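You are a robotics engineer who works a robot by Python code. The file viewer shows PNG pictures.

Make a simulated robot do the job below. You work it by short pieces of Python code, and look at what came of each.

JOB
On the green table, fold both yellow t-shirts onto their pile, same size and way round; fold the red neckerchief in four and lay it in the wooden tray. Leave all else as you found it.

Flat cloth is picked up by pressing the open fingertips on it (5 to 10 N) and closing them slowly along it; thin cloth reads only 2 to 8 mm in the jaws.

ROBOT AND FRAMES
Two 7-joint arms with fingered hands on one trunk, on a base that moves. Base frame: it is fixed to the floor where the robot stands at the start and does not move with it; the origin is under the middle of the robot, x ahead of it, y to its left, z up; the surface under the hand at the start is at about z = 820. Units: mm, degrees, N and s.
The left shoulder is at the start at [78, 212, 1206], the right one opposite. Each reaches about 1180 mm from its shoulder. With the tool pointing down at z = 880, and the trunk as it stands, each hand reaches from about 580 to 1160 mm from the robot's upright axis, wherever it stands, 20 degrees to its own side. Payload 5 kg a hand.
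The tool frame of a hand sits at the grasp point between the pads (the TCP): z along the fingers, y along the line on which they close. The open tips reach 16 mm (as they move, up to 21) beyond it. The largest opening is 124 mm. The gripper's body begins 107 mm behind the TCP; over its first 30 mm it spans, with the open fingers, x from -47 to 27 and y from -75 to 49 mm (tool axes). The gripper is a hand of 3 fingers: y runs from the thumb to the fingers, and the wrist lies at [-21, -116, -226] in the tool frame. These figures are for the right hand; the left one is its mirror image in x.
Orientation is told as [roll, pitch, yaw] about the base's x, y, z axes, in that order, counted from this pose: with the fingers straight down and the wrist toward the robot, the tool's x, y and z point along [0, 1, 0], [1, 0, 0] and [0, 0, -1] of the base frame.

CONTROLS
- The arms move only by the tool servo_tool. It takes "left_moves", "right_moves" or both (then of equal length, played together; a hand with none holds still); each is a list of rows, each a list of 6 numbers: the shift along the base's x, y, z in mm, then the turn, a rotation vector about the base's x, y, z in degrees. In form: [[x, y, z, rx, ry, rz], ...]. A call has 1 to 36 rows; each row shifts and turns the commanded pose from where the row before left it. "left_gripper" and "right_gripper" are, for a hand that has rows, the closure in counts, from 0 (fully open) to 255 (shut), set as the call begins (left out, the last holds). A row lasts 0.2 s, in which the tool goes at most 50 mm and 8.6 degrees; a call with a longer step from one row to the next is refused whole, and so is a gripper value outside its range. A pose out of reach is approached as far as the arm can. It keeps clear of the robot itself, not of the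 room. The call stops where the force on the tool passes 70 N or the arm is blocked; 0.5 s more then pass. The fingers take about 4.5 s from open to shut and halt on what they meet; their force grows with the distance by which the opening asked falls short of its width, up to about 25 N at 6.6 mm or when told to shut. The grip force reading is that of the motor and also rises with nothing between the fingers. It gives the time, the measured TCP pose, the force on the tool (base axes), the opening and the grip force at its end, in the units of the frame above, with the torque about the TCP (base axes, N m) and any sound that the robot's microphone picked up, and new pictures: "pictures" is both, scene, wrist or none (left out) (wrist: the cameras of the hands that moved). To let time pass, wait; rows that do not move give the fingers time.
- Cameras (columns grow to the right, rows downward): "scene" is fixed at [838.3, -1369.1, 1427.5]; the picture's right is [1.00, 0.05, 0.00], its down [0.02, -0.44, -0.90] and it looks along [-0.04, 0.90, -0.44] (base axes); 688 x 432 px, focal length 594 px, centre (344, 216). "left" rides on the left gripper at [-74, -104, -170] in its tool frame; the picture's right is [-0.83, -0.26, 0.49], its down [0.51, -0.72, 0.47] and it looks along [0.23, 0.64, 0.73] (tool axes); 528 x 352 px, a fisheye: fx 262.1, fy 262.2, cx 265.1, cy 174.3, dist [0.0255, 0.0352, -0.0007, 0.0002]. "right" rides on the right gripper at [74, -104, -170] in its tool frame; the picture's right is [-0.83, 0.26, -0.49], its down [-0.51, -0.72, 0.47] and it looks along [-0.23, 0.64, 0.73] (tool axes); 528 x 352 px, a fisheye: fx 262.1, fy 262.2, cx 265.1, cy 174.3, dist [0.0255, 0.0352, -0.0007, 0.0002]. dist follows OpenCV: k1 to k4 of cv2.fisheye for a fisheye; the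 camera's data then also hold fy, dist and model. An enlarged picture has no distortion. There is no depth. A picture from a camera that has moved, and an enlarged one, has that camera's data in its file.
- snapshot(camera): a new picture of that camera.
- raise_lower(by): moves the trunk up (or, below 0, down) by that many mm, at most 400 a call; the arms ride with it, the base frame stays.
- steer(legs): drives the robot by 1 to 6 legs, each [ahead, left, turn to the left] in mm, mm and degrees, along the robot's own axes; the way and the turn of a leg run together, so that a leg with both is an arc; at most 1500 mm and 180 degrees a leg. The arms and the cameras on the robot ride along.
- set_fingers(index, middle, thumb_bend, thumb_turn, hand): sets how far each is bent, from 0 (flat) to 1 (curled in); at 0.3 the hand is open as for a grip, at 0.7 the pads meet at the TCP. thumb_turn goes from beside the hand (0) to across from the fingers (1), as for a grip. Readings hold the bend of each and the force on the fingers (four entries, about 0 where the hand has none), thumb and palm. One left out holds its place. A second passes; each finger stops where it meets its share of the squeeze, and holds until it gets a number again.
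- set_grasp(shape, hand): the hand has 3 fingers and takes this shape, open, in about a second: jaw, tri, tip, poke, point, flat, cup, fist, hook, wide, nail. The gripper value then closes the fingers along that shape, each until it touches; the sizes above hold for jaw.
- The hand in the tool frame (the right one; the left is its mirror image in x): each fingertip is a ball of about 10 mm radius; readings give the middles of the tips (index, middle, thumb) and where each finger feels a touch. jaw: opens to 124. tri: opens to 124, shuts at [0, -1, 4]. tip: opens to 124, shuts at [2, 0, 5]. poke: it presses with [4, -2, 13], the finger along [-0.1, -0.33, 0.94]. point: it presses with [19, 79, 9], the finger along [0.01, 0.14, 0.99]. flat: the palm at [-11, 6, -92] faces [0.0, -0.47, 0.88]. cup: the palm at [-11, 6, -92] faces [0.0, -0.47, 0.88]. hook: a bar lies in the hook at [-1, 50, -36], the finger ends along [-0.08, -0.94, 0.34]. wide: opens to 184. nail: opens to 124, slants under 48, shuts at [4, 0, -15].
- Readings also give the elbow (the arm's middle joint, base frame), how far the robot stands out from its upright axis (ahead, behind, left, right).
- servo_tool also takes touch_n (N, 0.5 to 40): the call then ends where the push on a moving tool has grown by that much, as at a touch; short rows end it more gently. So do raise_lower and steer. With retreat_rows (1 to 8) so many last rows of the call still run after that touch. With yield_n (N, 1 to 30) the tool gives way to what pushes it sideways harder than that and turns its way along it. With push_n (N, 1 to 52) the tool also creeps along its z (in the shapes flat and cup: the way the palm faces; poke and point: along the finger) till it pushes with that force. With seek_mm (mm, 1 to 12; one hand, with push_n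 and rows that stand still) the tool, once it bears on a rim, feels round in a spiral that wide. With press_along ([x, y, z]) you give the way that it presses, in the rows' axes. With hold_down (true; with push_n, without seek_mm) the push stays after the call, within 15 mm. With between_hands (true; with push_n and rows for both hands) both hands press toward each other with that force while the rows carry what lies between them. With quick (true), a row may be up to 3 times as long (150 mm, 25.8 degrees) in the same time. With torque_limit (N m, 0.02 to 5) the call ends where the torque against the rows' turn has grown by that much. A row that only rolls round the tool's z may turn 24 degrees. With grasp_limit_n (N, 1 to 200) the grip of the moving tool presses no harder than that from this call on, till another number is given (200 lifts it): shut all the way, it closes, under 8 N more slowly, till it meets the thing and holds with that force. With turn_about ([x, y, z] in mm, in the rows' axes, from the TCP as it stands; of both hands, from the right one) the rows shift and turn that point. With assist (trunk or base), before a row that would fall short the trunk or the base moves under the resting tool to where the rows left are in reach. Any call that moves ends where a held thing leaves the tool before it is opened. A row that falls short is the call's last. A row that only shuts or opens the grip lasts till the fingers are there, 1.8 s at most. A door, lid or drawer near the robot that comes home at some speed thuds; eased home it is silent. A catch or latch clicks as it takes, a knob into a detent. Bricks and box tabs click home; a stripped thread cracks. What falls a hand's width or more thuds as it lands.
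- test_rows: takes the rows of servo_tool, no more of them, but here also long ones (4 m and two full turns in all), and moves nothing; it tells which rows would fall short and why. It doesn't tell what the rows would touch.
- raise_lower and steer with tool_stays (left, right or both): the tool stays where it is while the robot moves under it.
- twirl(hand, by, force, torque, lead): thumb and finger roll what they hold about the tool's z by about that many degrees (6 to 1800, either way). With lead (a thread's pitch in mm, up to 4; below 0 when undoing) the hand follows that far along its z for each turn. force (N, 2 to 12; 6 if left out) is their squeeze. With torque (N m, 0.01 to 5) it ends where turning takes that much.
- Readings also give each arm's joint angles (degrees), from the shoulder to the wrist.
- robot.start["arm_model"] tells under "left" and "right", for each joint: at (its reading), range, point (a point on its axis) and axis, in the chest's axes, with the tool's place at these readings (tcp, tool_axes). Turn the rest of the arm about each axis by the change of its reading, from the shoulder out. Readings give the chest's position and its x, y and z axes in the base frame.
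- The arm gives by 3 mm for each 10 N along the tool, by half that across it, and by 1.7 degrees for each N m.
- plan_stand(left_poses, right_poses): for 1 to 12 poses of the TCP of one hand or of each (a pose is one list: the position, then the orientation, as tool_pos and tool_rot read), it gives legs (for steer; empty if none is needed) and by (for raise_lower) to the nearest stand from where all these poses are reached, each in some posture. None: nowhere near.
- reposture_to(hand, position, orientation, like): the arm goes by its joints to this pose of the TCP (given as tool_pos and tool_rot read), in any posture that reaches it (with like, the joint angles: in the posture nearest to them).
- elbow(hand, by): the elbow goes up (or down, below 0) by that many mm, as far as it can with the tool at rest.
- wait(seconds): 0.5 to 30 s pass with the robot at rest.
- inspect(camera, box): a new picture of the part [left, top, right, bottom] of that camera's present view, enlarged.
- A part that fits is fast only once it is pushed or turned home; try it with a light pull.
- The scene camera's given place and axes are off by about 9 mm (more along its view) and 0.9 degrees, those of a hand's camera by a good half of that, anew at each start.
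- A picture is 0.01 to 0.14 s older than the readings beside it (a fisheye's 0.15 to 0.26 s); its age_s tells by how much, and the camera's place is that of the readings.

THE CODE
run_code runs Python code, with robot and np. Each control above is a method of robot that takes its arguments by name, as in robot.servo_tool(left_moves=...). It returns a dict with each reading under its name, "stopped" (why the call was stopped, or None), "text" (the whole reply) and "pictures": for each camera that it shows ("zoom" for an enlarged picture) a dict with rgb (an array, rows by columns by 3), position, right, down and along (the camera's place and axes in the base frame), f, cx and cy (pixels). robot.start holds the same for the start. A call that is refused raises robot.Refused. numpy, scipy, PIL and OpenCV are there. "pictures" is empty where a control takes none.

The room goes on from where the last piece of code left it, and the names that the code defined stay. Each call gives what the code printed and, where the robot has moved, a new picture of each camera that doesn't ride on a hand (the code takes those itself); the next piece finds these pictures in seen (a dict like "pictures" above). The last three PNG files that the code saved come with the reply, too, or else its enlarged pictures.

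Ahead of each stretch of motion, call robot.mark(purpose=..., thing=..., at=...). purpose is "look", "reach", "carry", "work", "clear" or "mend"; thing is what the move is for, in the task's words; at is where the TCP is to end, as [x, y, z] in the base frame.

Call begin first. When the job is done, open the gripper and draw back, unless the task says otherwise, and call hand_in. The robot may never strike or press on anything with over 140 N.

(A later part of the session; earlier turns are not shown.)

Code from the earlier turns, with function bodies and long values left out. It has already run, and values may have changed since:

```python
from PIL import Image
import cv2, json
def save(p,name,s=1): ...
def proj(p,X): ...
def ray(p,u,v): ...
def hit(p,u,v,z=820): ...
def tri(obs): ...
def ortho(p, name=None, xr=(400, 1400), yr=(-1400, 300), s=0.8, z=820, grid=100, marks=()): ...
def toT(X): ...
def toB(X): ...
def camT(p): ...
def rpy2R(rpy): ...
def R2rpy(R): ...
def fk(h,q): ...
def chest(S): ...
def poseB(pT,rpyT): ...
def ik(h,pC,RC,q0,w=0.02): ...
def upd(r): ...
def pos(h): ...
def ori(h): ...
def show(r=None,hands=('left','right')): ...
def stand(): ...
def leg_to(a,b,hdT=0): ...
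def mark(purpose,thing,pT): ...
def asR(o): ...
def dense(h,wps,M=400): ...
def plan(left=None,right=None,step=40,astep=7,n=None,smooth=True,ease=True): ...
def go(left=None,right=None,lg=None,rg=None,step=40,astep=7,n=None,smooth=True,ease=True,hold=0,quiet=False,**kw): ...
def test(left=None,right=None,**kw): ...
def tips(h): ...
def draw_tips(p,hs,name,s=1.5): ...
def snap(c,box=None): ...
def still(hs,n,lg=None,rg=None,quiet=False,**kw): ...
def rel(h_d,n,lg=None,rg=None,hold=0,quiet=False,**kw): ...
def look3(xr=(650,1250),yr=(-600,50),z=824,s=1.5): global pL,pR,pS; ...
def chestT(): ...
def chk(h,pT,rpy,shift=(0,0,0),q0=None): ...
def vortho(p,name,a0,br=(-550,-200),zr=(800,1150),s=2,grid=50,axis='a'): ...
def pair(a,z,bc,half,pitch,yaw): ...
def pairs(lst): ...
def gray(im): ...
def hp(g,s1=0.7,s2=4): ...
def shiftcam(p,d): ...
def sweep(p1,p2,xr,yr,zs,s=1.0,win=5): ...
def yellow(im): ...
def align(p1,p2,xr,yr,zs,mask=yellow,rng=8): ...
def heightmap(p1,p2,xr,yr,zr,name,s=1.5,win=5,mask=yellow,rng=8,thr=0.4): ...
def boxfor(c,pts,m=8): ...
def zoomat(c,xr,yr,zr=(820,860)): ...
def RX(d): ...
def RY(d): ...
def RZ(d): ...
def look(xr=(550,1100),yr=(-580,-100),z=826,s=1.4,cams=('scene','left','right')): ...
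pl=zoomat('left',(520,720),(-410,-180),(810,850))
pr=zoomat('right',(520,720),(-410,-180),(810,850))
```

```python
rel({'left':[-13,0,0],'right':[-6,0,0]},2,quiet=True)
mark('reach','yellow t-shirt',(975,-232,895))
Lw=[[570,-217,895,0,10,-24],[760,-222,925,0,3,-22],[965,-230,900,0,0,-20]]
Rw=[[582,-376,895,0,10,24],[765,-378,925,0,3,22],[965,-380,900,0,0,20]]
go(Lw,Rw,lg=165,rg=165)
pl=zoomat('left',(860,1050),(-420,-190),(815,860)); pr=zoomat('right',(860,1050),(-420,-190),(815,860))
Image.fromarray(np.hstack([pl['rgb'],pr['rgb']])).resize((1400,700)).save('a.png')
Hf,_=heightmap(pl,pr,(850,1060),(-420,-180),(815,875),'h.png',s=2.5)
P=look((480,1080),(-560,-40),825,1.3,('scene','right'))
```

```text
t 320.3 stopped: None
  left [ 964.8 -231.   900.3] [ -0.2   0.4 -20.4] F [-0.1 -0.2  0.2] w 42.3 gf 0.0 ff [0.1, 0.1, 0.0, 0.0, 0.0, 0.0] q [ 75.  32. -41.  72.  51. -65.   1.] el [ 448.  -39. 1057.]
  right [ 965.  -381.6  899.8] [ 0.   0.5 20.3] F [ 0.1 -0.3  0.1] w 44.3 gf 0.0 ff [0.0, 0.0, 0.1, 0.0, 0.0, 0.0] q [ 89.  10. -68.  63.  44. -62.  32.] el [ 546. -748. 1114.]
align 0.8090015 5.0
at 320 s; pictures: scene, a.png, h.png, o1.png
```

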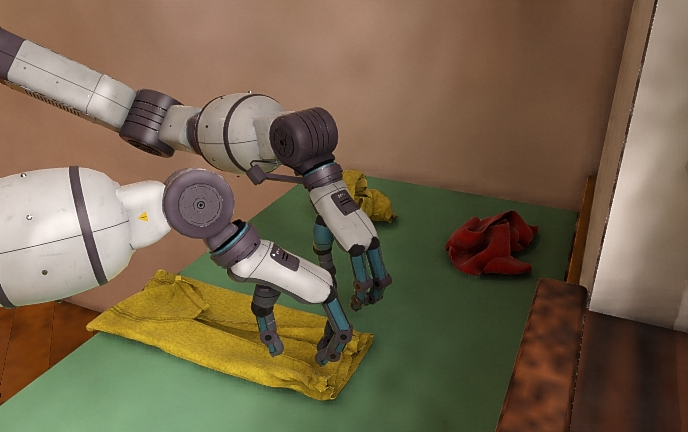

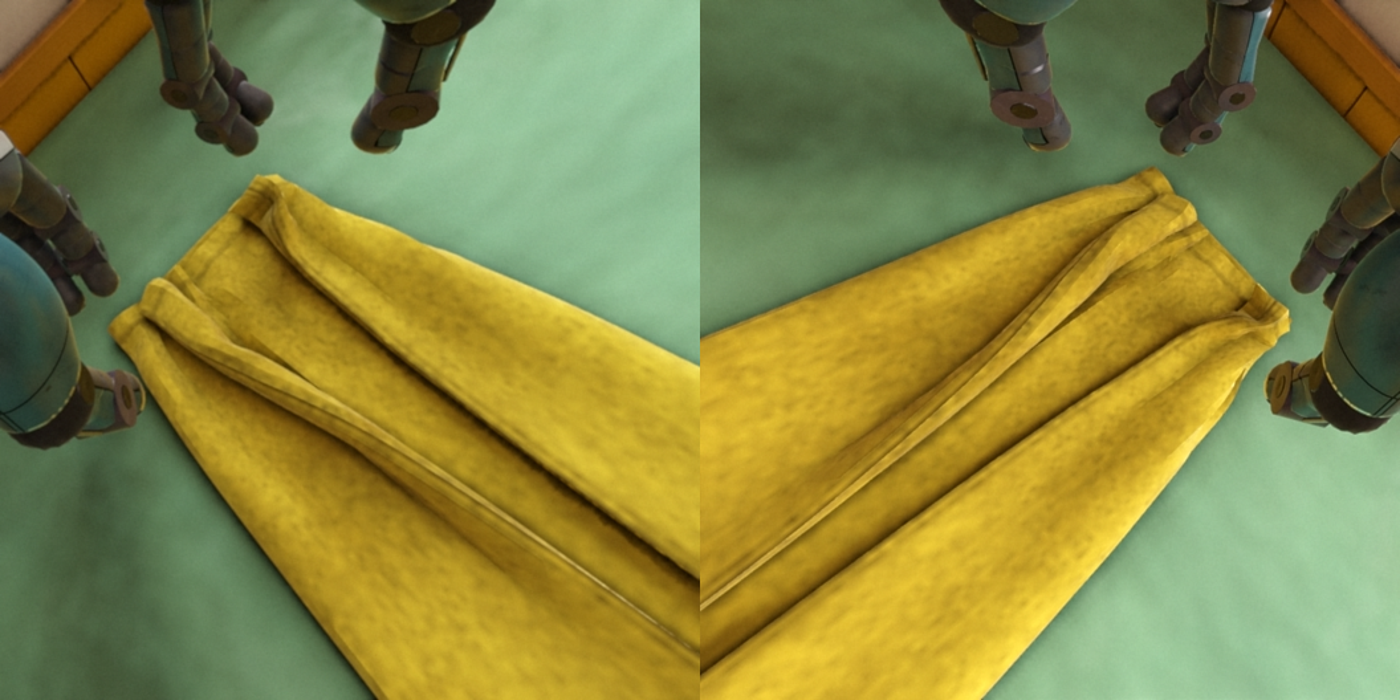

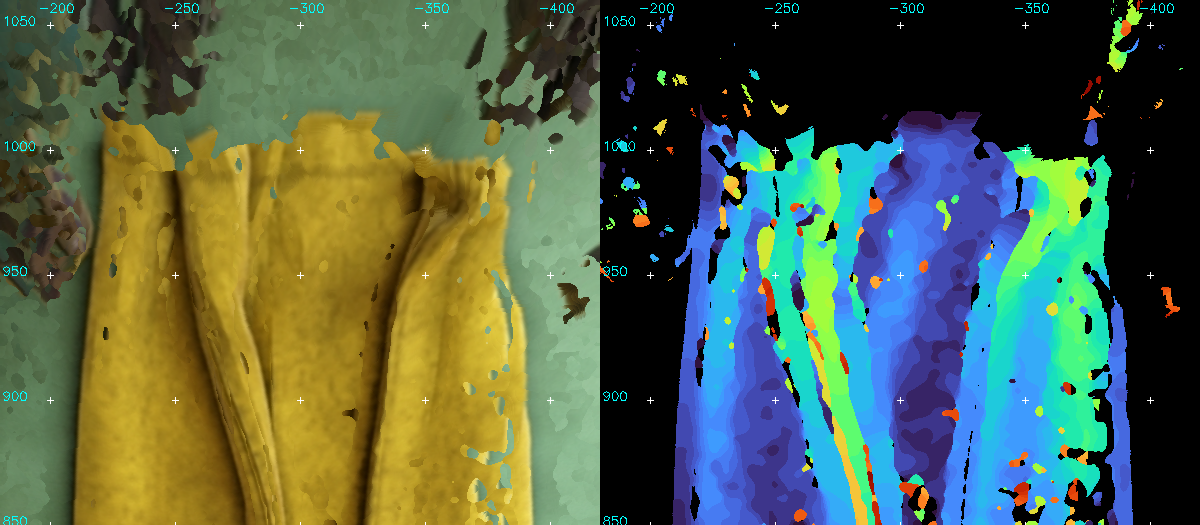

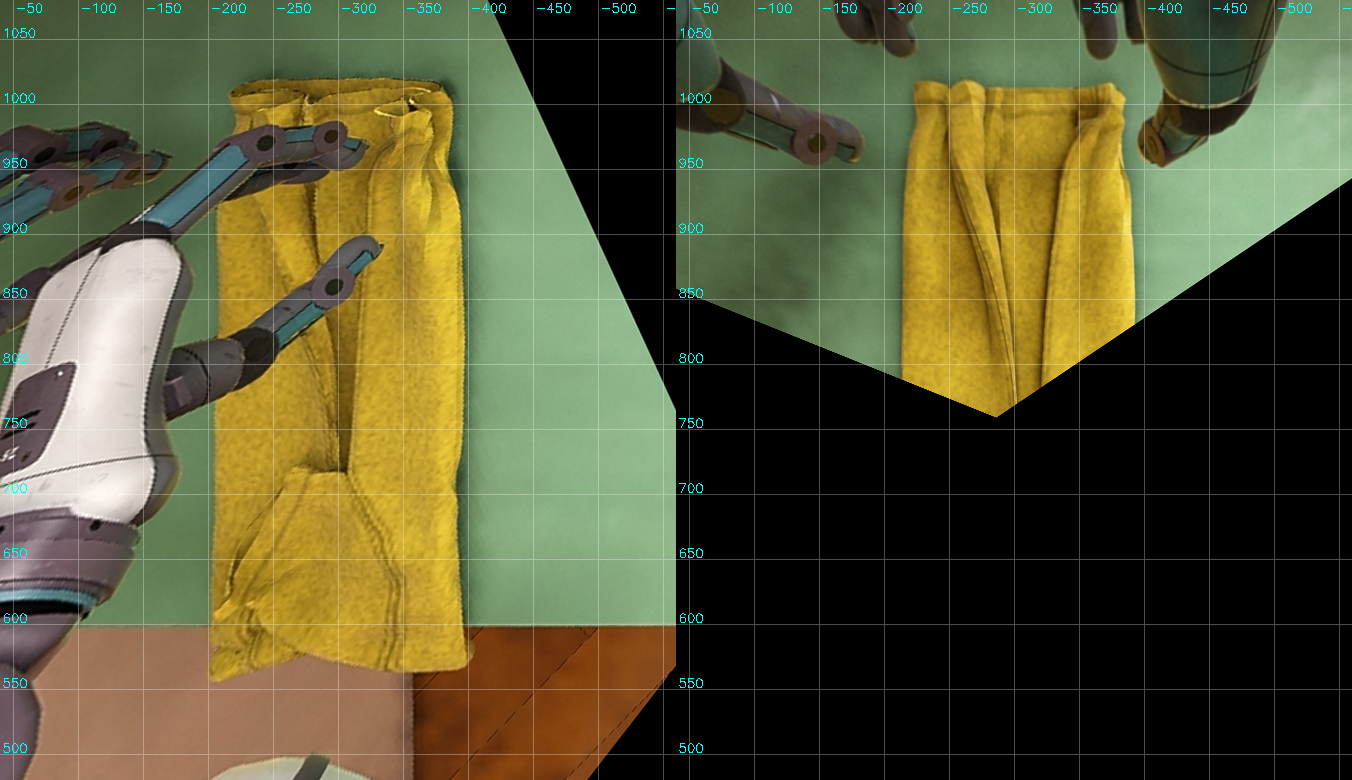

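```python
mark('reach','yellow t-shirt',(979,-238,837))
go([[979,-238,868,0,0,-20],[979,-238,843,0,0,-20]],[[973,-366,868,0,0,20],[973,-366,845,0,0,20]],lg=186,rg=186,step=14)
still(['left','right'],7,push_n=6)
print(tips('left').round(),tips('right').round())
mark('work','yellow t-shirt',(966,-235,837))
rel({'left':[-13,3,0],'right':[-13,-3,0]},7,lg=255,rg=255,hold=3,push_n=6,grasp_limit_n=16)
pl=zoomat('left',(900,1030),(-400,-200),(815,860)); pr=zoomat('right',(900,1030),(-400,-200),(815,860))
Image.fromarray(np.hstack([pl['rgb'],pr['rgb']])).resize((1400,700)).save('a.png')
```

```text
t 322.1 stopped: None
  left [ 979.6 -237.8  843.2] [  0.2   0.  -19.9] F [-0.4 -0.3  0.2] w 33.8 gf 0.1 ff [0.0, 0.0, 0.1, 0.0, 0.0, 0.0] q [ 74.  29. -42.  65.  49. -59.  -1.] el [ 452.  -59. 1043.]
  right [ 973.1 -365.   844.5] [ 0.2 -0.3 19.8] F [ 0.4 -0.1  0.3] w 32.8 gf 0.1 ff [0.1, 0.0, 0.0, 0.1, 0.1, 0.0] q [ 86.   7. -69.  57.  41. -56.  31.] el [ 539. -718. 1092.]
t 324.0 stopped: None
  left [ 979.5 -237.6  835.3] [  0.2  -0.3 -19.8] F [0.5 0.3 5.4] w 31.7 gf 0.0 ff [0.1, 0.1, 0.0, 0.1, 0.1, 0.0] q [ 73.  29. -42.  65.  49. -58.  -1.] el [ 451.  -61. 1040.]
  right [ 972.7 -364.5  835.5] [ 0.2 -0.5 19.9] F [ 0.2 -0.1  3.5] w 34.2 gf 0.0 ff [0.1, 0.0, 0.1, 0.0, 0.1, 0.0] q [ 86.   7. -69.  56.  40. -55.  31.] el [ 537. -716. 1088.]
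[[1001. -255.  831.]
 [1010. -232.  830.]
 [ 953. -228.  831.]] [[ 994. -349.  831.]
 [1002. -371.  831.]
 [ 947. -374.  833.]]
t 326.3 stopped: None
  left [ 967.  -234.9  835.8] [  0.1  -0.4 -19.8] F [ 1.1 -0.6  6.1] w 0.0 gf 16.0 ff [0.0, 0.0, 0.0, 0.0, 0.1, 0.0] q [ 72.  30. -42.  68.  49. -59.   0.] el [ 441.  -50. 1035.]
  right [ 960.3 -367.2  835.5] [ 0.2 -0.5 19.9] F [1.8 0.6 6. ] w 0.0 gf 15.9 ff [0.0, 0.0, 0.0, 0.0, 0.0, 0.0] q [ 85.   8. -69.  60.  39. -57.  33.] el [ 534. -729. 1081.]
at 327 s; pictures: scene, a.png
```

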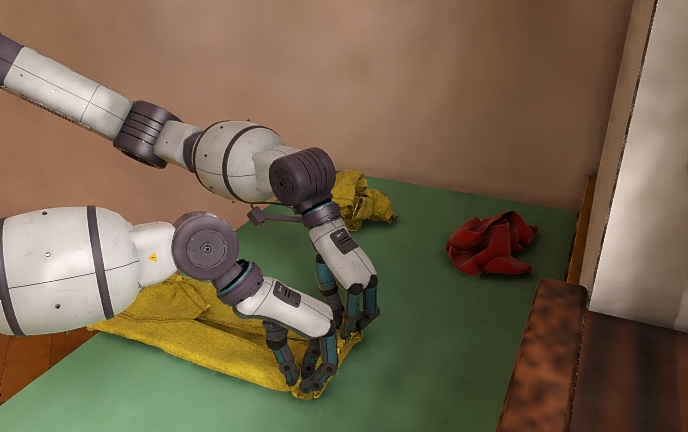

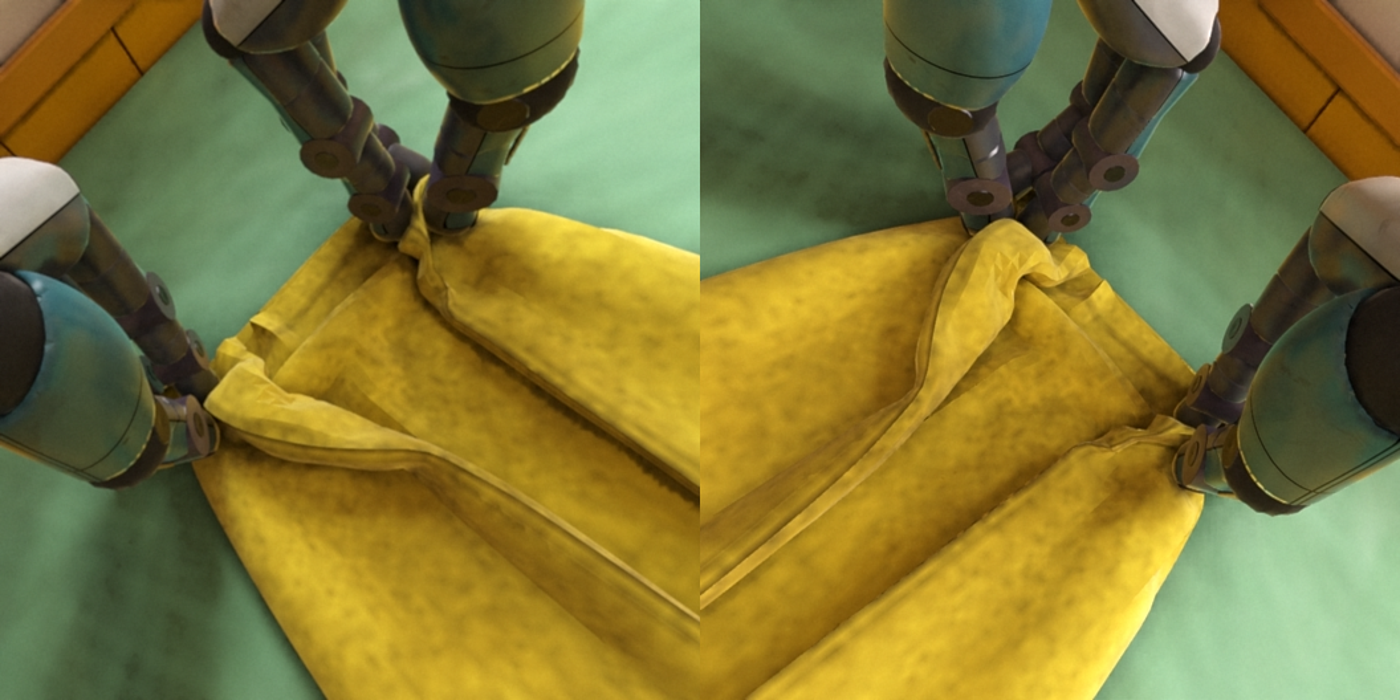

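```python
mark('work','yellow t-shirt',(580,-227,865))
Lw,Rw=pairs([(950,885,-300,68,-4,20),(890,950,-300,71,-14,19),(790,982,-299,73,-26,18),(690,960,-299,73,-36,17),(630,915,-299,73,-42,16)])
Lw2,Rw2=pairs([(578,864,-299,73,-45,16)])
test(Lw+Lw2,Rw+Rw2)
go(Lw,Rw,step=28)
s=zoomat('scene',(500,900),(-420,-180),(800,960)); save(s,'a.png',1.3)
Image.fromarray(np.hstack([snap('left')['rgb'],snap('right')['rgb']])).resize((1584,528)).save('b.png')
```

```text
every row is in reach
left fingertips at the last pose, as now bent (base frame): [[454.0, -439.0, 862.0], [462.0, -415.0, 859.0], [447.0, -423.0, 850.0]]
right fingertips at the last pose, as now bent (base frame): [[404.0, -554.0, 860.0], [402.0, -578.0, 861.0], [389.0, -561.0, 846.0]]
t 330.7 stopped: None
  left [ 629.9 -225.8  910.7] [ -0.  -41.9 -16.2] F [-1.1 -0.4 -1.2] w 0.0 gf 15.7 ff [0.0, 0.0, 0.1, 0.0, 0.0, 0.1] q [  2.  44.  -3. 132.   6. -24.  34.] el [ 15.  60. 957.]
  right [ 630.2 -373.1  911.5] [ -0.  -41.9  16.2] F [ 0.7 -0.3  0.6] w 0.0 gf 15.8 ff [0.1, 0.0, 0.0, 0.0, 0.1, 0.1] q [ 58.  29. -78. 126. -34. -74.  74.] el [ 362. -896.  940.]
at 331 s; pictures: scene, a.png, b.png
```

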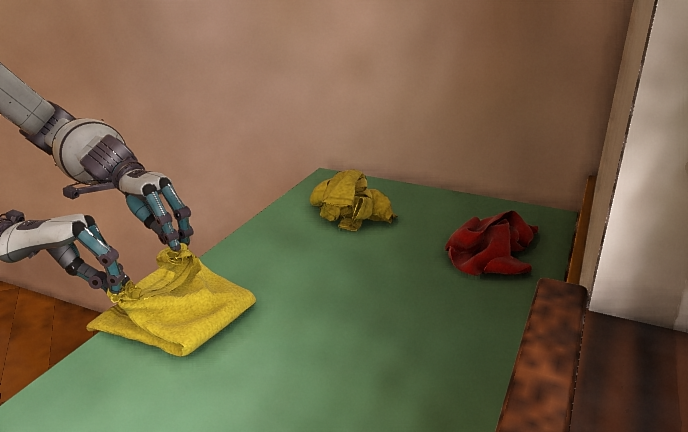

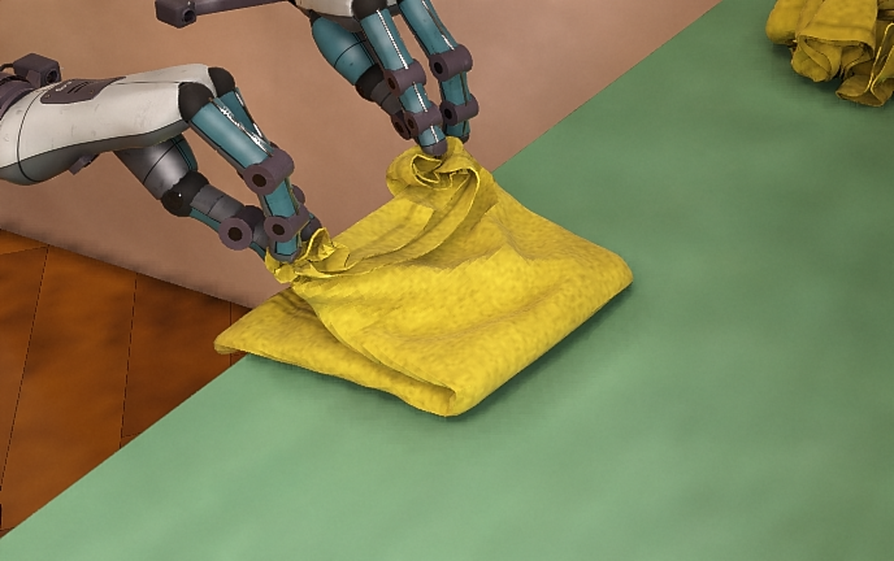

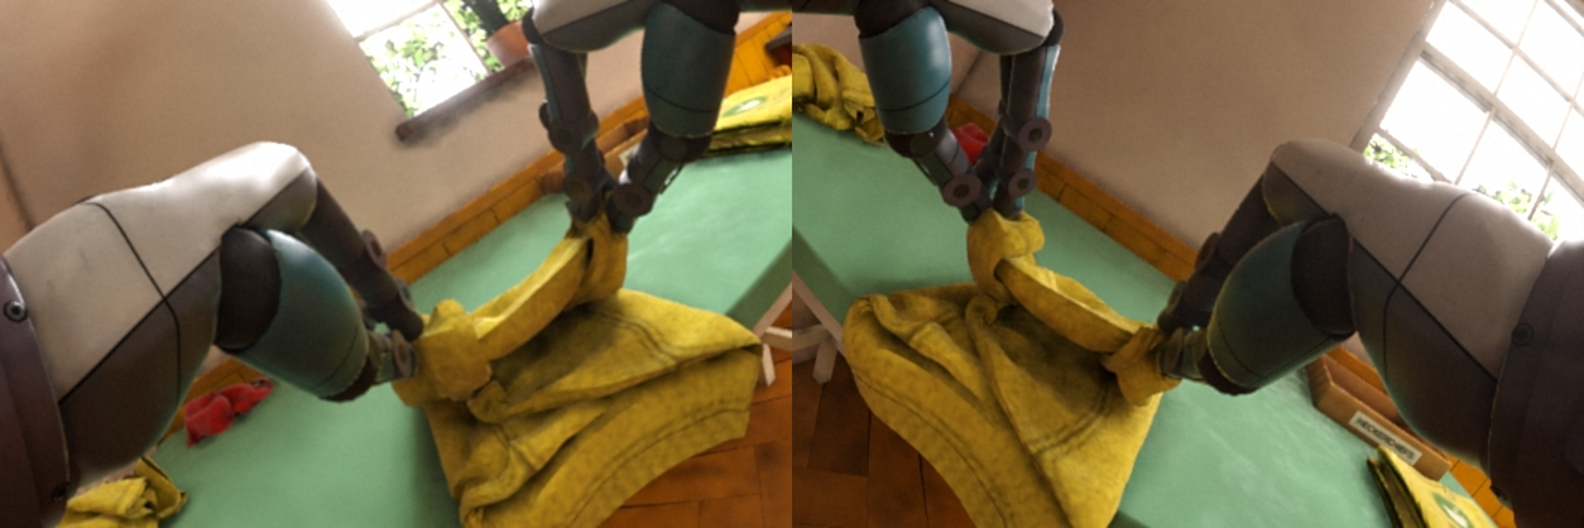

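```python
ortho(s,'a.png',(480,880),(-480,-120),2,828,50)
pl=snap('left'); pr=snap('right')
# collar tips / shoulder corners by triangulation
def px(u,v,right=False): return ((u-(792 if right else 0))/1.5,v/1.5)
print(tri([(pl,*px(757,346)),(pr,*px(1090,527,True))]))
pl=zoomat('left',(520,640),(-400,-200),(800,850)); pr=zoomat('right',(520,640),(-400,-200),(800,850))
Image.fromarray(np.hstack([ortho(pl,None,(480,700),(-440,-160),2.5,815,50),ortho(pr,None,(480,700),(-440,-160),2.5,815,50)])).save('b.png')
```

```text
(array([ 559.12290074, -383.14517385,  818.87729428]), [7.1, 7.1])
at 331 s; pictures: a.png, b.png
```

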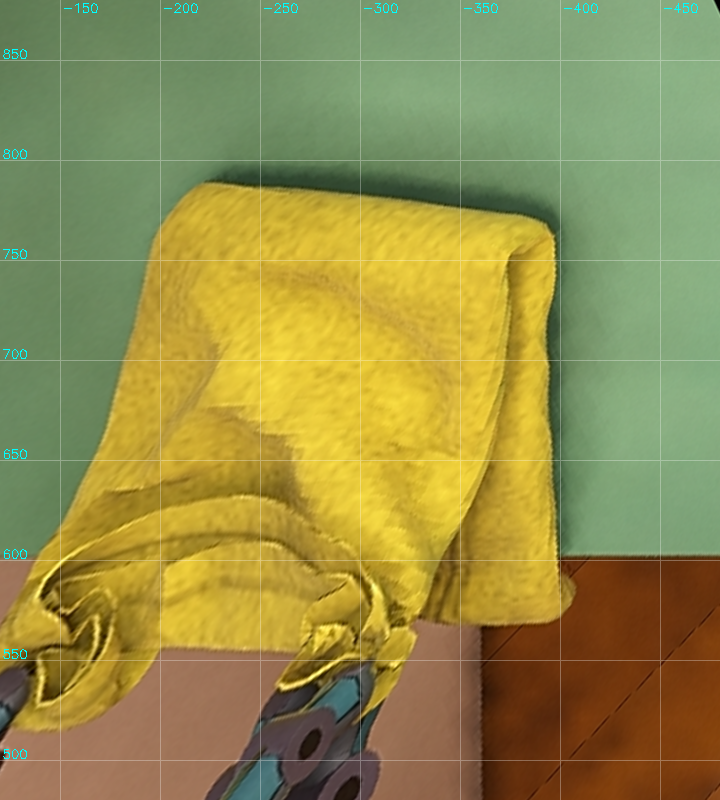

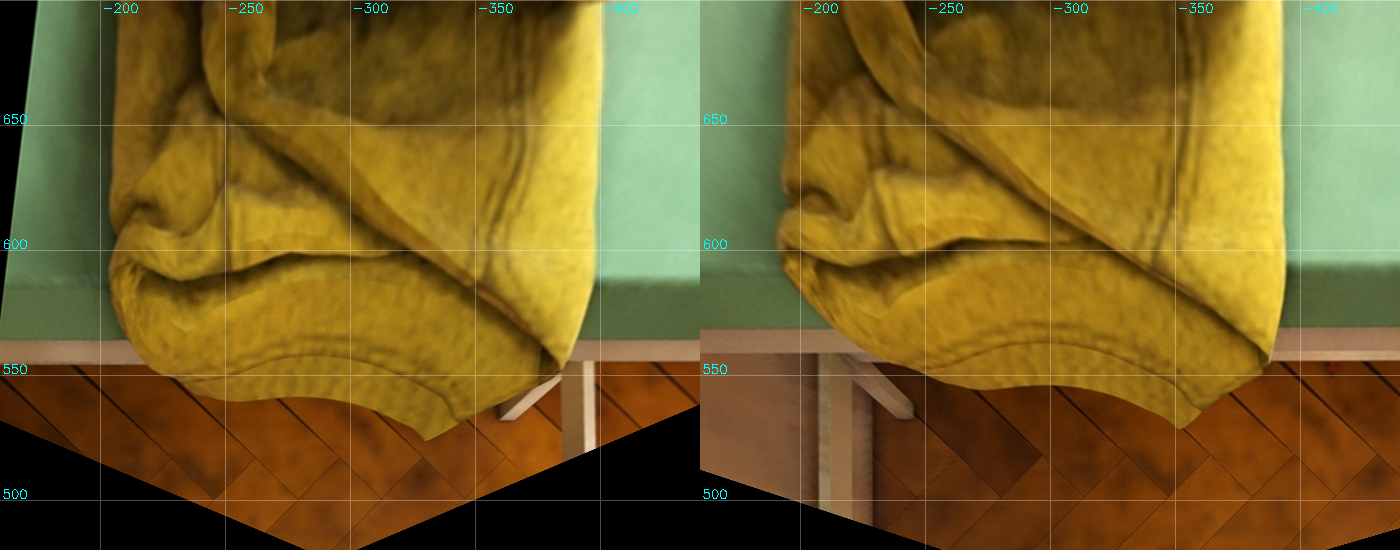

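```python
mark('work','yellow t-shirt',(575,-226,866))
go([[598,-225,886,0,-44,-16],[574,-224,868,0,-45,-16]],[[602,-373,884,0,-44,16],[582,-374,864,0,-45,16]],step=16)
mark('clear','yellow t-shirt',(515,-226,862))
still(['left','right'],3,lg=200,rg=200,quiet=True)
Lw=[[545,-225,872,0,-46,-16],[512,-226,862,0,-52,-15]]; Rw=[[550,-373,869,0,-46,16],[512,-372,860,0,-52,15]]
test(Lw,Rw)
go(Lw,Rw,lg=150,rg=150,step=14)
s=zoomat('scene',(480,850),(-420,-180),(800,920)); save(s,'a.png',1.3)
pl=zoomat('left',(520,700),(-400,-200),(800,860)); pr=zoomat('right',(520,700),(-400,-200),(800,860))
Image.fromarray(np.hstack([pl['rgb'],pr['rgb']])).resize((1400,700)).save('b.png')
```

```text
t 332.5 stopped: None
  left [ 573.6 -223.9  867.7] [  0.1 -44.6 -16.3] F [-0.6 -0.4 -0.6] w 0.0 gf 16.3 ff [0.0, 0.1, 0.1, 0.0, 0.1, 0.1] q [ -9.  38.   1. 131.   0. -14.  32.] el [-66.  22. 951.]
  right [ 581.9 -373.6  863.9] [ -0.  -44.8  16. ] F [ 0.8 -0.2  0.8] w 0.0 gf 16.4 ff [0.0, 0.0, 0.0, 0.0, 0.1, 0.0] q [ 51.  30. -83. 125. -46. -73.  80.] el [ 319. -901.  915.]
every row is in reach
left fingertips at the last pose, as now bent (base frame): [[399.0, -418.0, 878.0], [413.0, -400.0, 878.0], [380.0, -394.0, 841.0]]
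right fingertips at the last pose, as now bent (base frame): [[355.0, -530.0, 875.0], [352.0, -554.0, 875.0], [323.0, -536.0, 839.0]]
t 336.1 stopped: None
  left [ 511.6 -225.6  862.4] [  0.1 -52.2 -14.9] F [-1.2 -0.5 -0.9] w 49.0 gf 0.0 ff [0.1, 0.1, 0.0, 0.0, 0.0, 0.0] q [-20.  28.   5. 132.  -4.   1.  29.] el [-154.  -46.  955.]
  right [ 512.1 -371.9  859.8] [  0.1 -52.2  14.9] F [ 0.6 -0.6  0.4] w 51.3 gf 0.0 ff [0.0, 0.0, 0.1, 0.0, 0.0, 0.1] q [ 46.  30. -89. 126. -64. -77.  84.] el [ 277. -900.  893.]
at 336 s; pictures: scene, a.png, b.png
```

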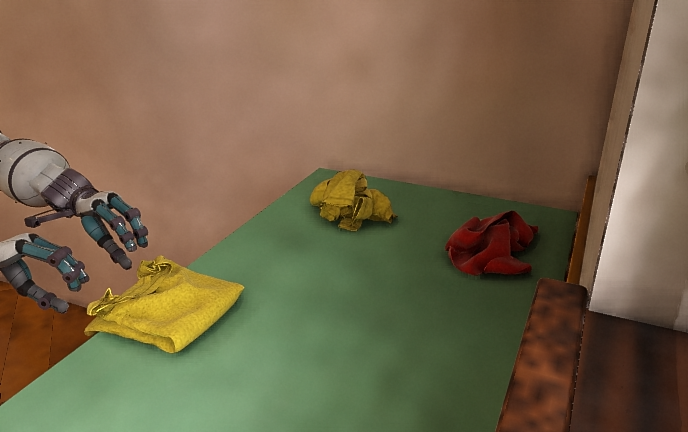

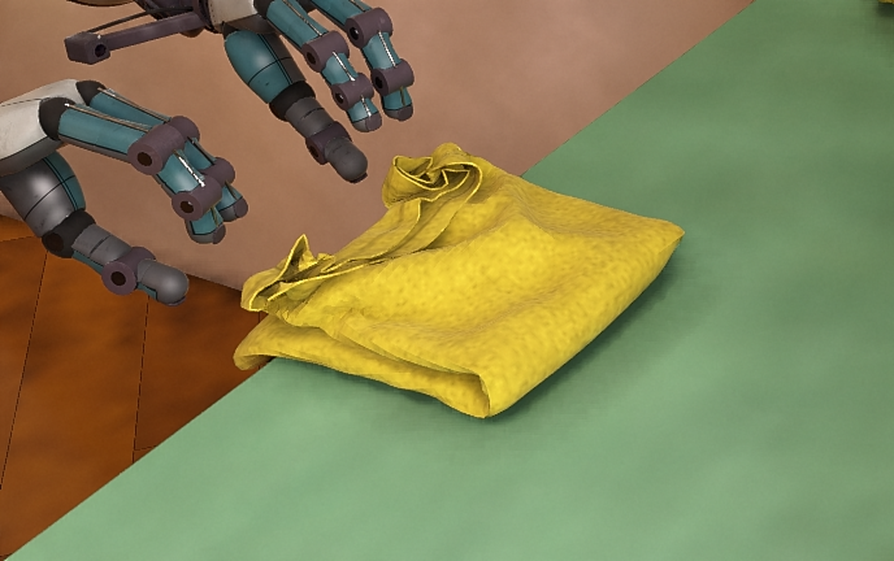

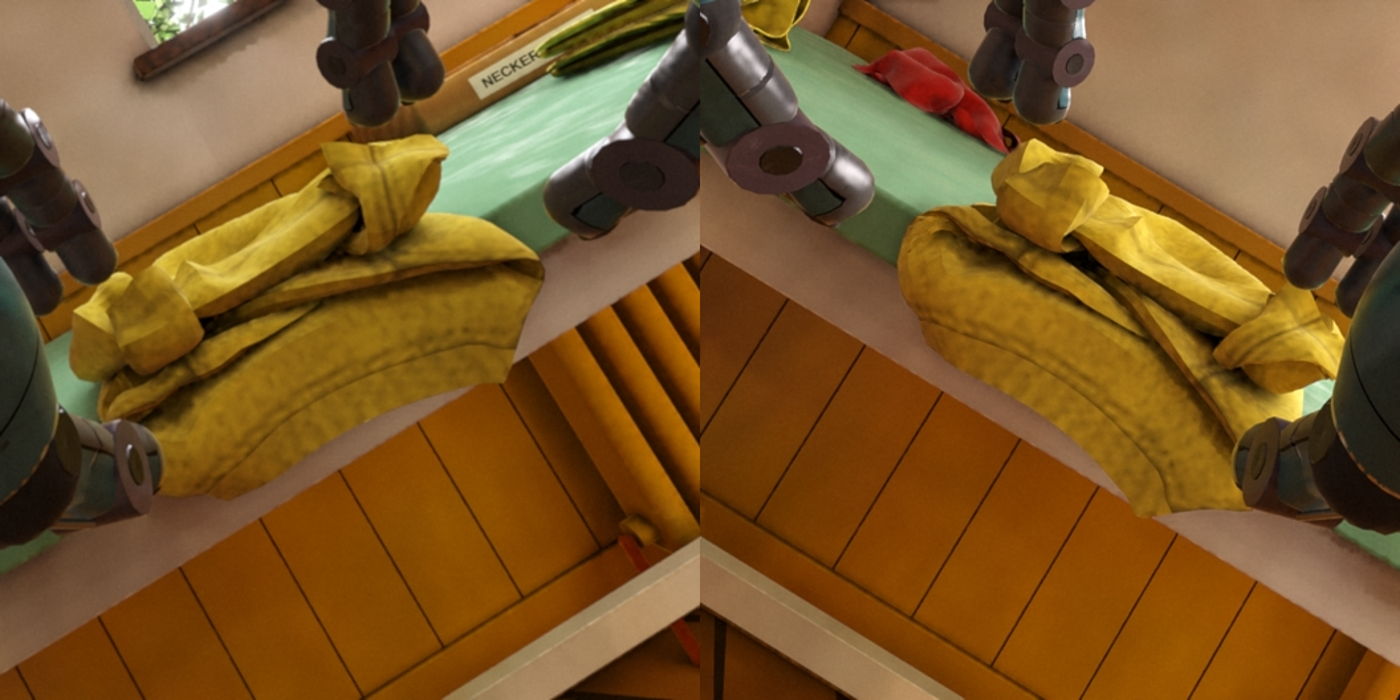

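```python
s=zoomat('scene',(540,660),(-400,-200),(810,890)); save(s,'a.png',1.6)
print(s['rgb'].shape, pl['rgb'].shape)
k=pl['rgb'].shape[0]/700
def T2(ul,vl,ur,vr): 
    X,e=tri([(pl,ul*k,vl*k),(pr,(ur-700)*k,vr*k)]); return X.round(),e
print('right curl inner top',T2(322,143,1298,290))
print('right curl bottom',T2(360,255,1215,355))
print('collar tip R',T2(503,383,1140,517))
print('collar tip L',T2(228,498,945,355))
print('left curl bottom',T2(203,333,1075,245))
vortho(s,'b.png',-375,(500,800),(780,920),4,axis=1) if False else None
```

```text
(432, 688, 3) (528, 528, 3)
right curl inner top (array([ 598., -361.,  876.]), [2.3, 2.3])
right curl bottom (array([ 585., -343.,  829.]), [1.7, 1.7])
collar tip R (array([ 549., -352.,  768.]), [2.3, 2.3])
collar tip L (array([ 590., -238.,  767.]), [1.6, 1.6])
left curl bottom (array([ 580., -266.,  838.]), [3.5, 3.5])
at 336 s; pictures: a.png
```

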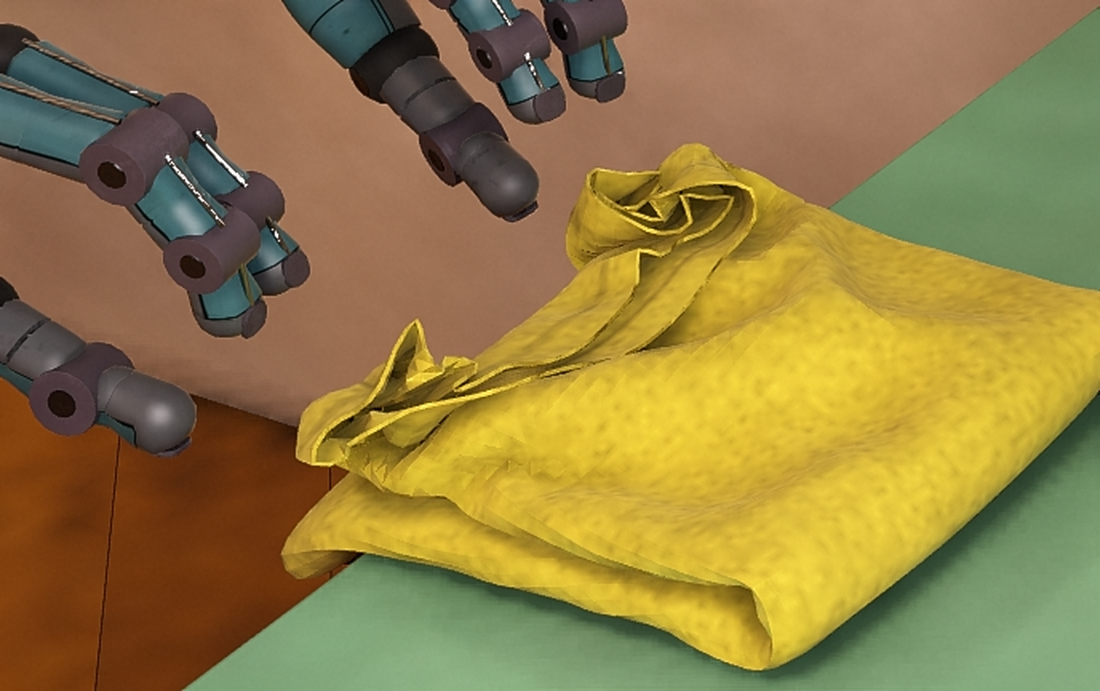

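```python
pl=zoomat('left',(520,640),(-410,-190),(760,890)); pr=zoomat('right',(520,640),(-410,-190),(760,890))
ims=[]
for p in (pl,pr):
    im=cv2.resize(p['rgb'],None,fx=1.5,fy=1.5,interpolation=cv2.INTER_CUBIC)
    for h in ('left','right'):
        for t in tips(h):
            u,v=proj(p,t); r=10*p['f']/np.linalg.norm(t-p['position'])
            cv2.circle(im,(int(u*1.5),int(v*1.5)),int(r*1.5),(255,0,255),1)
    for z in (819,):
        pts=proj(p,np.array([[590,b,z] for b in np.linspace(-480,-120,20)]))*1.5
        cv2.polylines(im,[pts.astype(np.int32)],False,(0,255,255),1)
    ims.append(im)
Image.fromarray(np.hstack(ims)).save('a.png'); print(ims[0].shape, pl['position'],pr['position'])
```

```text
(792, 792, 3) [ 300.53076426 -246.03430383  886.79868   ] [ 300.94638869 -358.79313137  882.18896   ]
at 336 s; pictures: a.png
```

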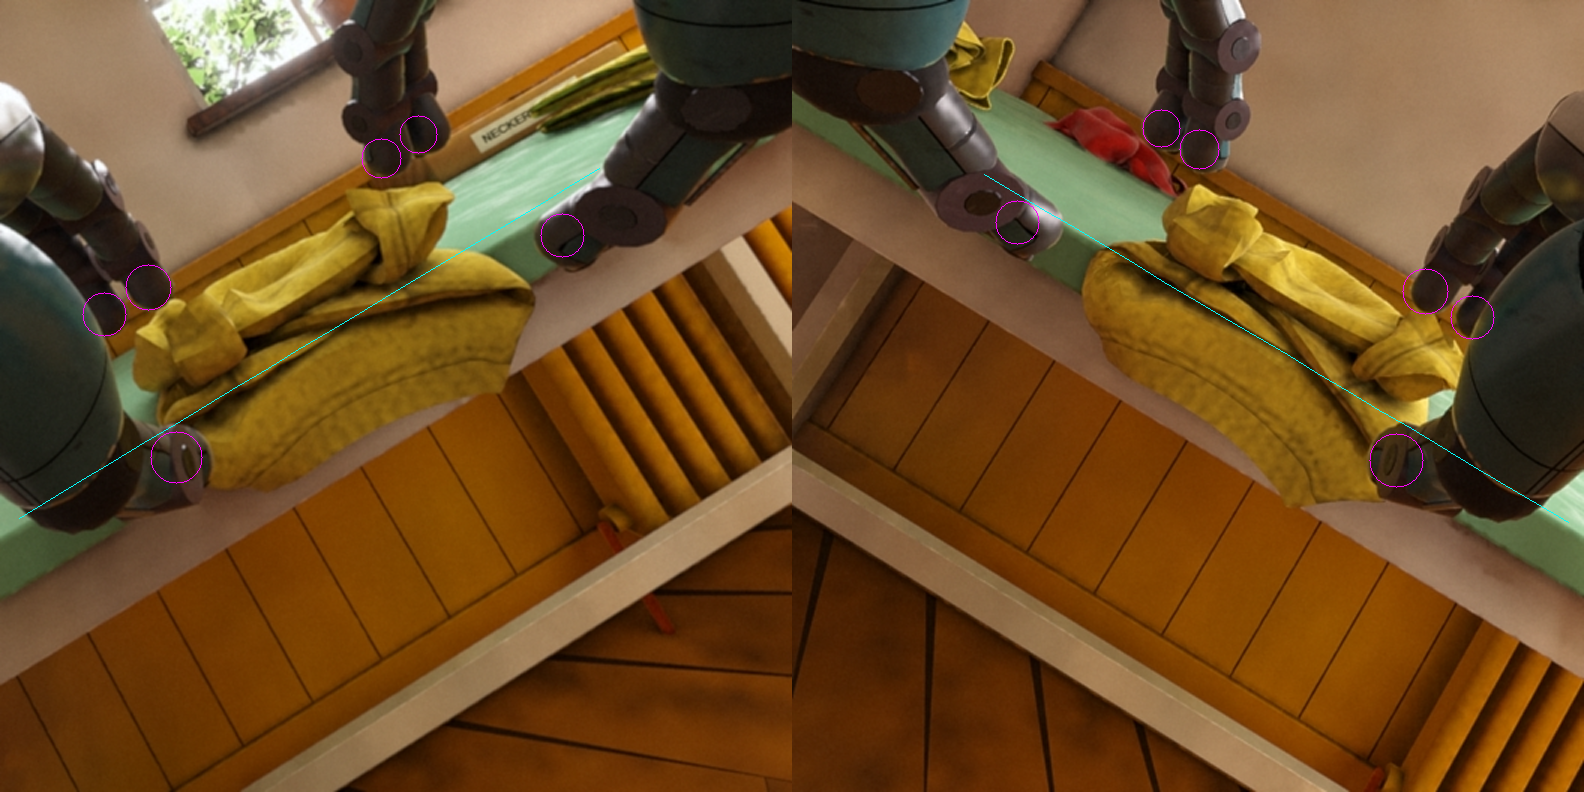

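```python
from scipy.ndimage import uniform_filter, gaussian_filter
def vsweep(p1,p2,br,zr,As,s=3,win=13,dz=0):
    W=int((br[1]-br[0])*s); H=int((zr[1]-zr[0])*s)
    cc,rr=np.meshgrid(np.arange(W),np.arange(H)); C=[]
    g=[p['rgb'].astype(np.float32).mean(2) for p in (p1,p2)]
    for a in As:
        X=np.stack([np.full(cc.shape,a,float),br[1]-cc/s,zr[1]-rr/s],-1); I=[]
        for k,(p,gi) in enumerate(zip((p1,p2),g)):
            uv=proj(p,X+np.array([0,0,dz*k])).astype(np.float32); im=cv2.remap(gi,uv[...,0],uv[...,1],cv2.INTER_LINEAR); I.append(im-gaussian_filter(im,6))
        f=lambda x:gaussian_filter(x,win/2)
        C.append(f(I[0]*I[1])/np.sqrt(f(I[0]**2)*f(I[1]**2)+1e-2))
    return np.array(C)
As=np.arange(520,640,3.); br=(-400,-190); zr=(750,890)
best=max([(np.mean(vsweep(pl,pr,br,zr,As[::2],s=1.5,win=9,dz=d).max(0)[30:150,60:240]),d) for d in range(-6,7,1)]); print(best)
C=vsweep(pl,pr,br,zr,As,dz=best[1]); D=As[C.argmax(0)]; q=C.max(0)
cc,rr=np.meshgrid(np.arange(D.shape[1]),np.arange(D.shape[0])); X=np.stack([D,br[1]-cc/3,zr[1]-rr/3],-1); uv=proj(pl,X).astype(np.float32)
tex=cv2.remap(pl['rgb'],uv[...,0],uv[...,1],cv2.INTER_LINEAR)
col=cv2.applyColorMap(((D-520)/120*255).astype(np.uint8),cv2.COLORMAP_TURBO)[...,::-1].copy(); col[(q<0.5)|~yellow(tex)]=0
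for z in range(760,890,15):
    for b in range(-385,-190,22):
        r,c=int((zr[1]-z)*3),int((br[1]-b)*3)
        if col[r,c].any(): cv2.putText(col,str(int(D[r,c])),(c-12,r+4),0,0.42,(255,255,255),1)
for z in range(760,890,20): cv2.putText(tex,str(z),(2,int((zr[1]-z)*3)+4),0,0.42,(0,255,255),1)
for b in range(-380,-190,20): cv2.putText(tex,str(b),(int((br[1]-b)*3)-18,12),0,0.42,(0,255,255),1)
Image.fromarray(np.hstack([tex,col])).save('a.png')
```

```text
(np.float32(0.8045359), 3)
at 336 s; pictures: a.png
```

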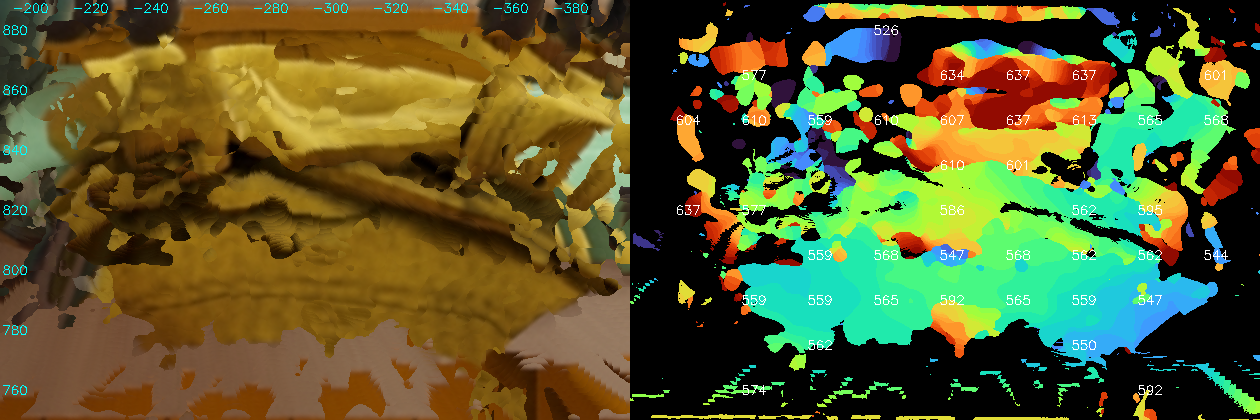

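```python
mark('work','yellow t-shirt',(530,-228,840))
Lw=[[530,-226,885,0,-40,-15],[565,-228,885,0,-26,-15],[592,-228,865,0,-20,-15],[590,-228,842,0,-20,-15]]
Rw=[[525,-372,883,0,-40,15],[553,-372,882,0,-26,15],[576,-372,862,0,-20,15],[574,-372,836,0,-20,15]]
go(Lw,Rw,lg=18,rg=18,step=13)
print(tips('left').round(),tips('right').round())
s=zoomat('scene',(520,700),(-400,-200),(790,890)); save(s,'a.png',1.3)
rel({'left':[-58,0,-1],'right':[-50,0,0]},6)
print(tips('left').round(),tips('right').round())
s=zoomat('scene',(520,700),(-400,-200),(790,890)); save(s,'b.png',1.3)
```

```text
t 338.7 stopped: None
  left [ 590.4 -228.8  842.1] [ -0.1 -20.1 -14.9] F [-0.5 -0.3 -0.2] w 116.3 gf 0.1 ff [0.1, 0.0, 0.0, 0.0, 0.1, 0.0] q [  7.  51. -11. 133.  16. -46.  34.] el [ 55.  96. 987.]
  right [ 574.5 -372.7  836. ] [  0.1 -19.9  14.7] F [0.3 0.  0.5] w 113.8 gf 0.1 ff [0.0, 0.0, 0.1, 0.0, 0.1, 0.0] q [ 53.  25. -74. 126. -14. -83.  65.] el [ 340. -869.  911.]
[[ 650. -254.  860.]
 [ 657. -230.  860.]
 [ 528. -212.  816.]] [[ 634. -347.  853.]
 [ 642. -372.  854.]
 [ 513. -389.  810.]]
t 340.6 stopped: None
  left [ 532.4 -228.7  841.2] [  0.  -20.1 -14.8] F [-0.9 -0.4 -0.2] w 116.3 gf 0.1 ff [0.1, 0.1, 0.0, 0.1, 0.0, 0.0] q [ -4.  51.  -6. 138.  12. -44.  36.] el [  -2.   98. 1004.]
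  right [ 523.7 -371.8  835.5] [  0.1 -19.9  14.8] F [0.4 0.1 0.5] w 113.9 gf 0.0 ff [0.0, 0.1, 0.0, 0.0, 0.0, 0.0] q [ 50.  25. -77. 130. -19. -87.  66.] el [ 317. -868.  897.]
[[ 592. -254.  860.]
 [ 599. -230.  860.]
 [ 470. -212.  815.]] [[ 583. -346.  853.]
 [ 591. -371.  853.]
 [ 462. -388.  809.]]
at 342 s; pictures: scene, a.png, b.png
```

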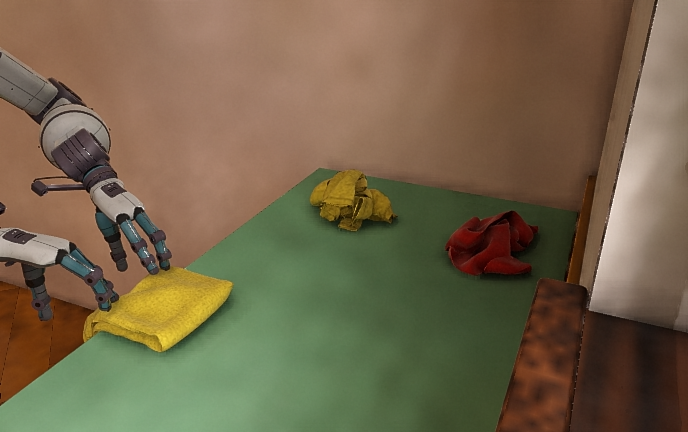

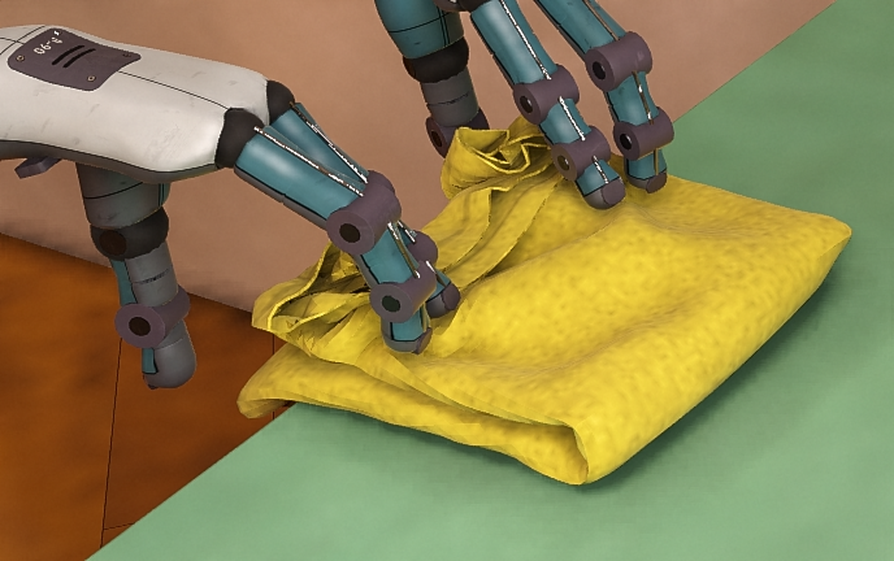

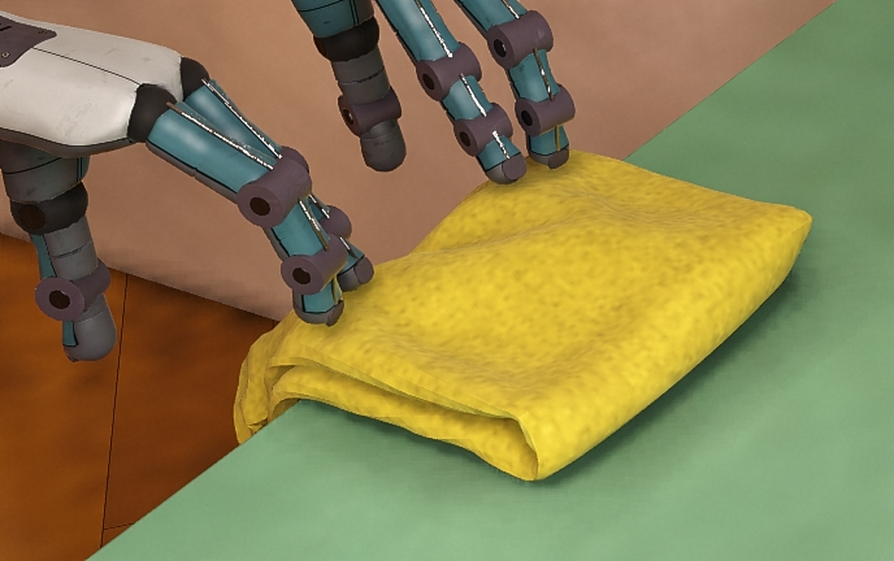

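```python
pl=zoomat('left',(520,620),(-410,-190),(740,860)); pr=zoomat('right',(520,620),(-410,-190),(740,860))
Image.fromarray(np.hstack([pl['rgb'],pr['rgb']])).resize((1500,750)).save('a.png')
s=zoomat('scene',(500,760),(-400,-200),(740,870)); 
vortho(s,'b.png',-390,(480,800),(700,900),3.5,axis='b')
print(pl['position'],pr['position'])
```

```text
[ 362.90994904 -259.80174168  967.61376   ] [ 354.53321579 -347.72883306  961.48306   ]
at 342 s; pictures: a.png, b.png
```

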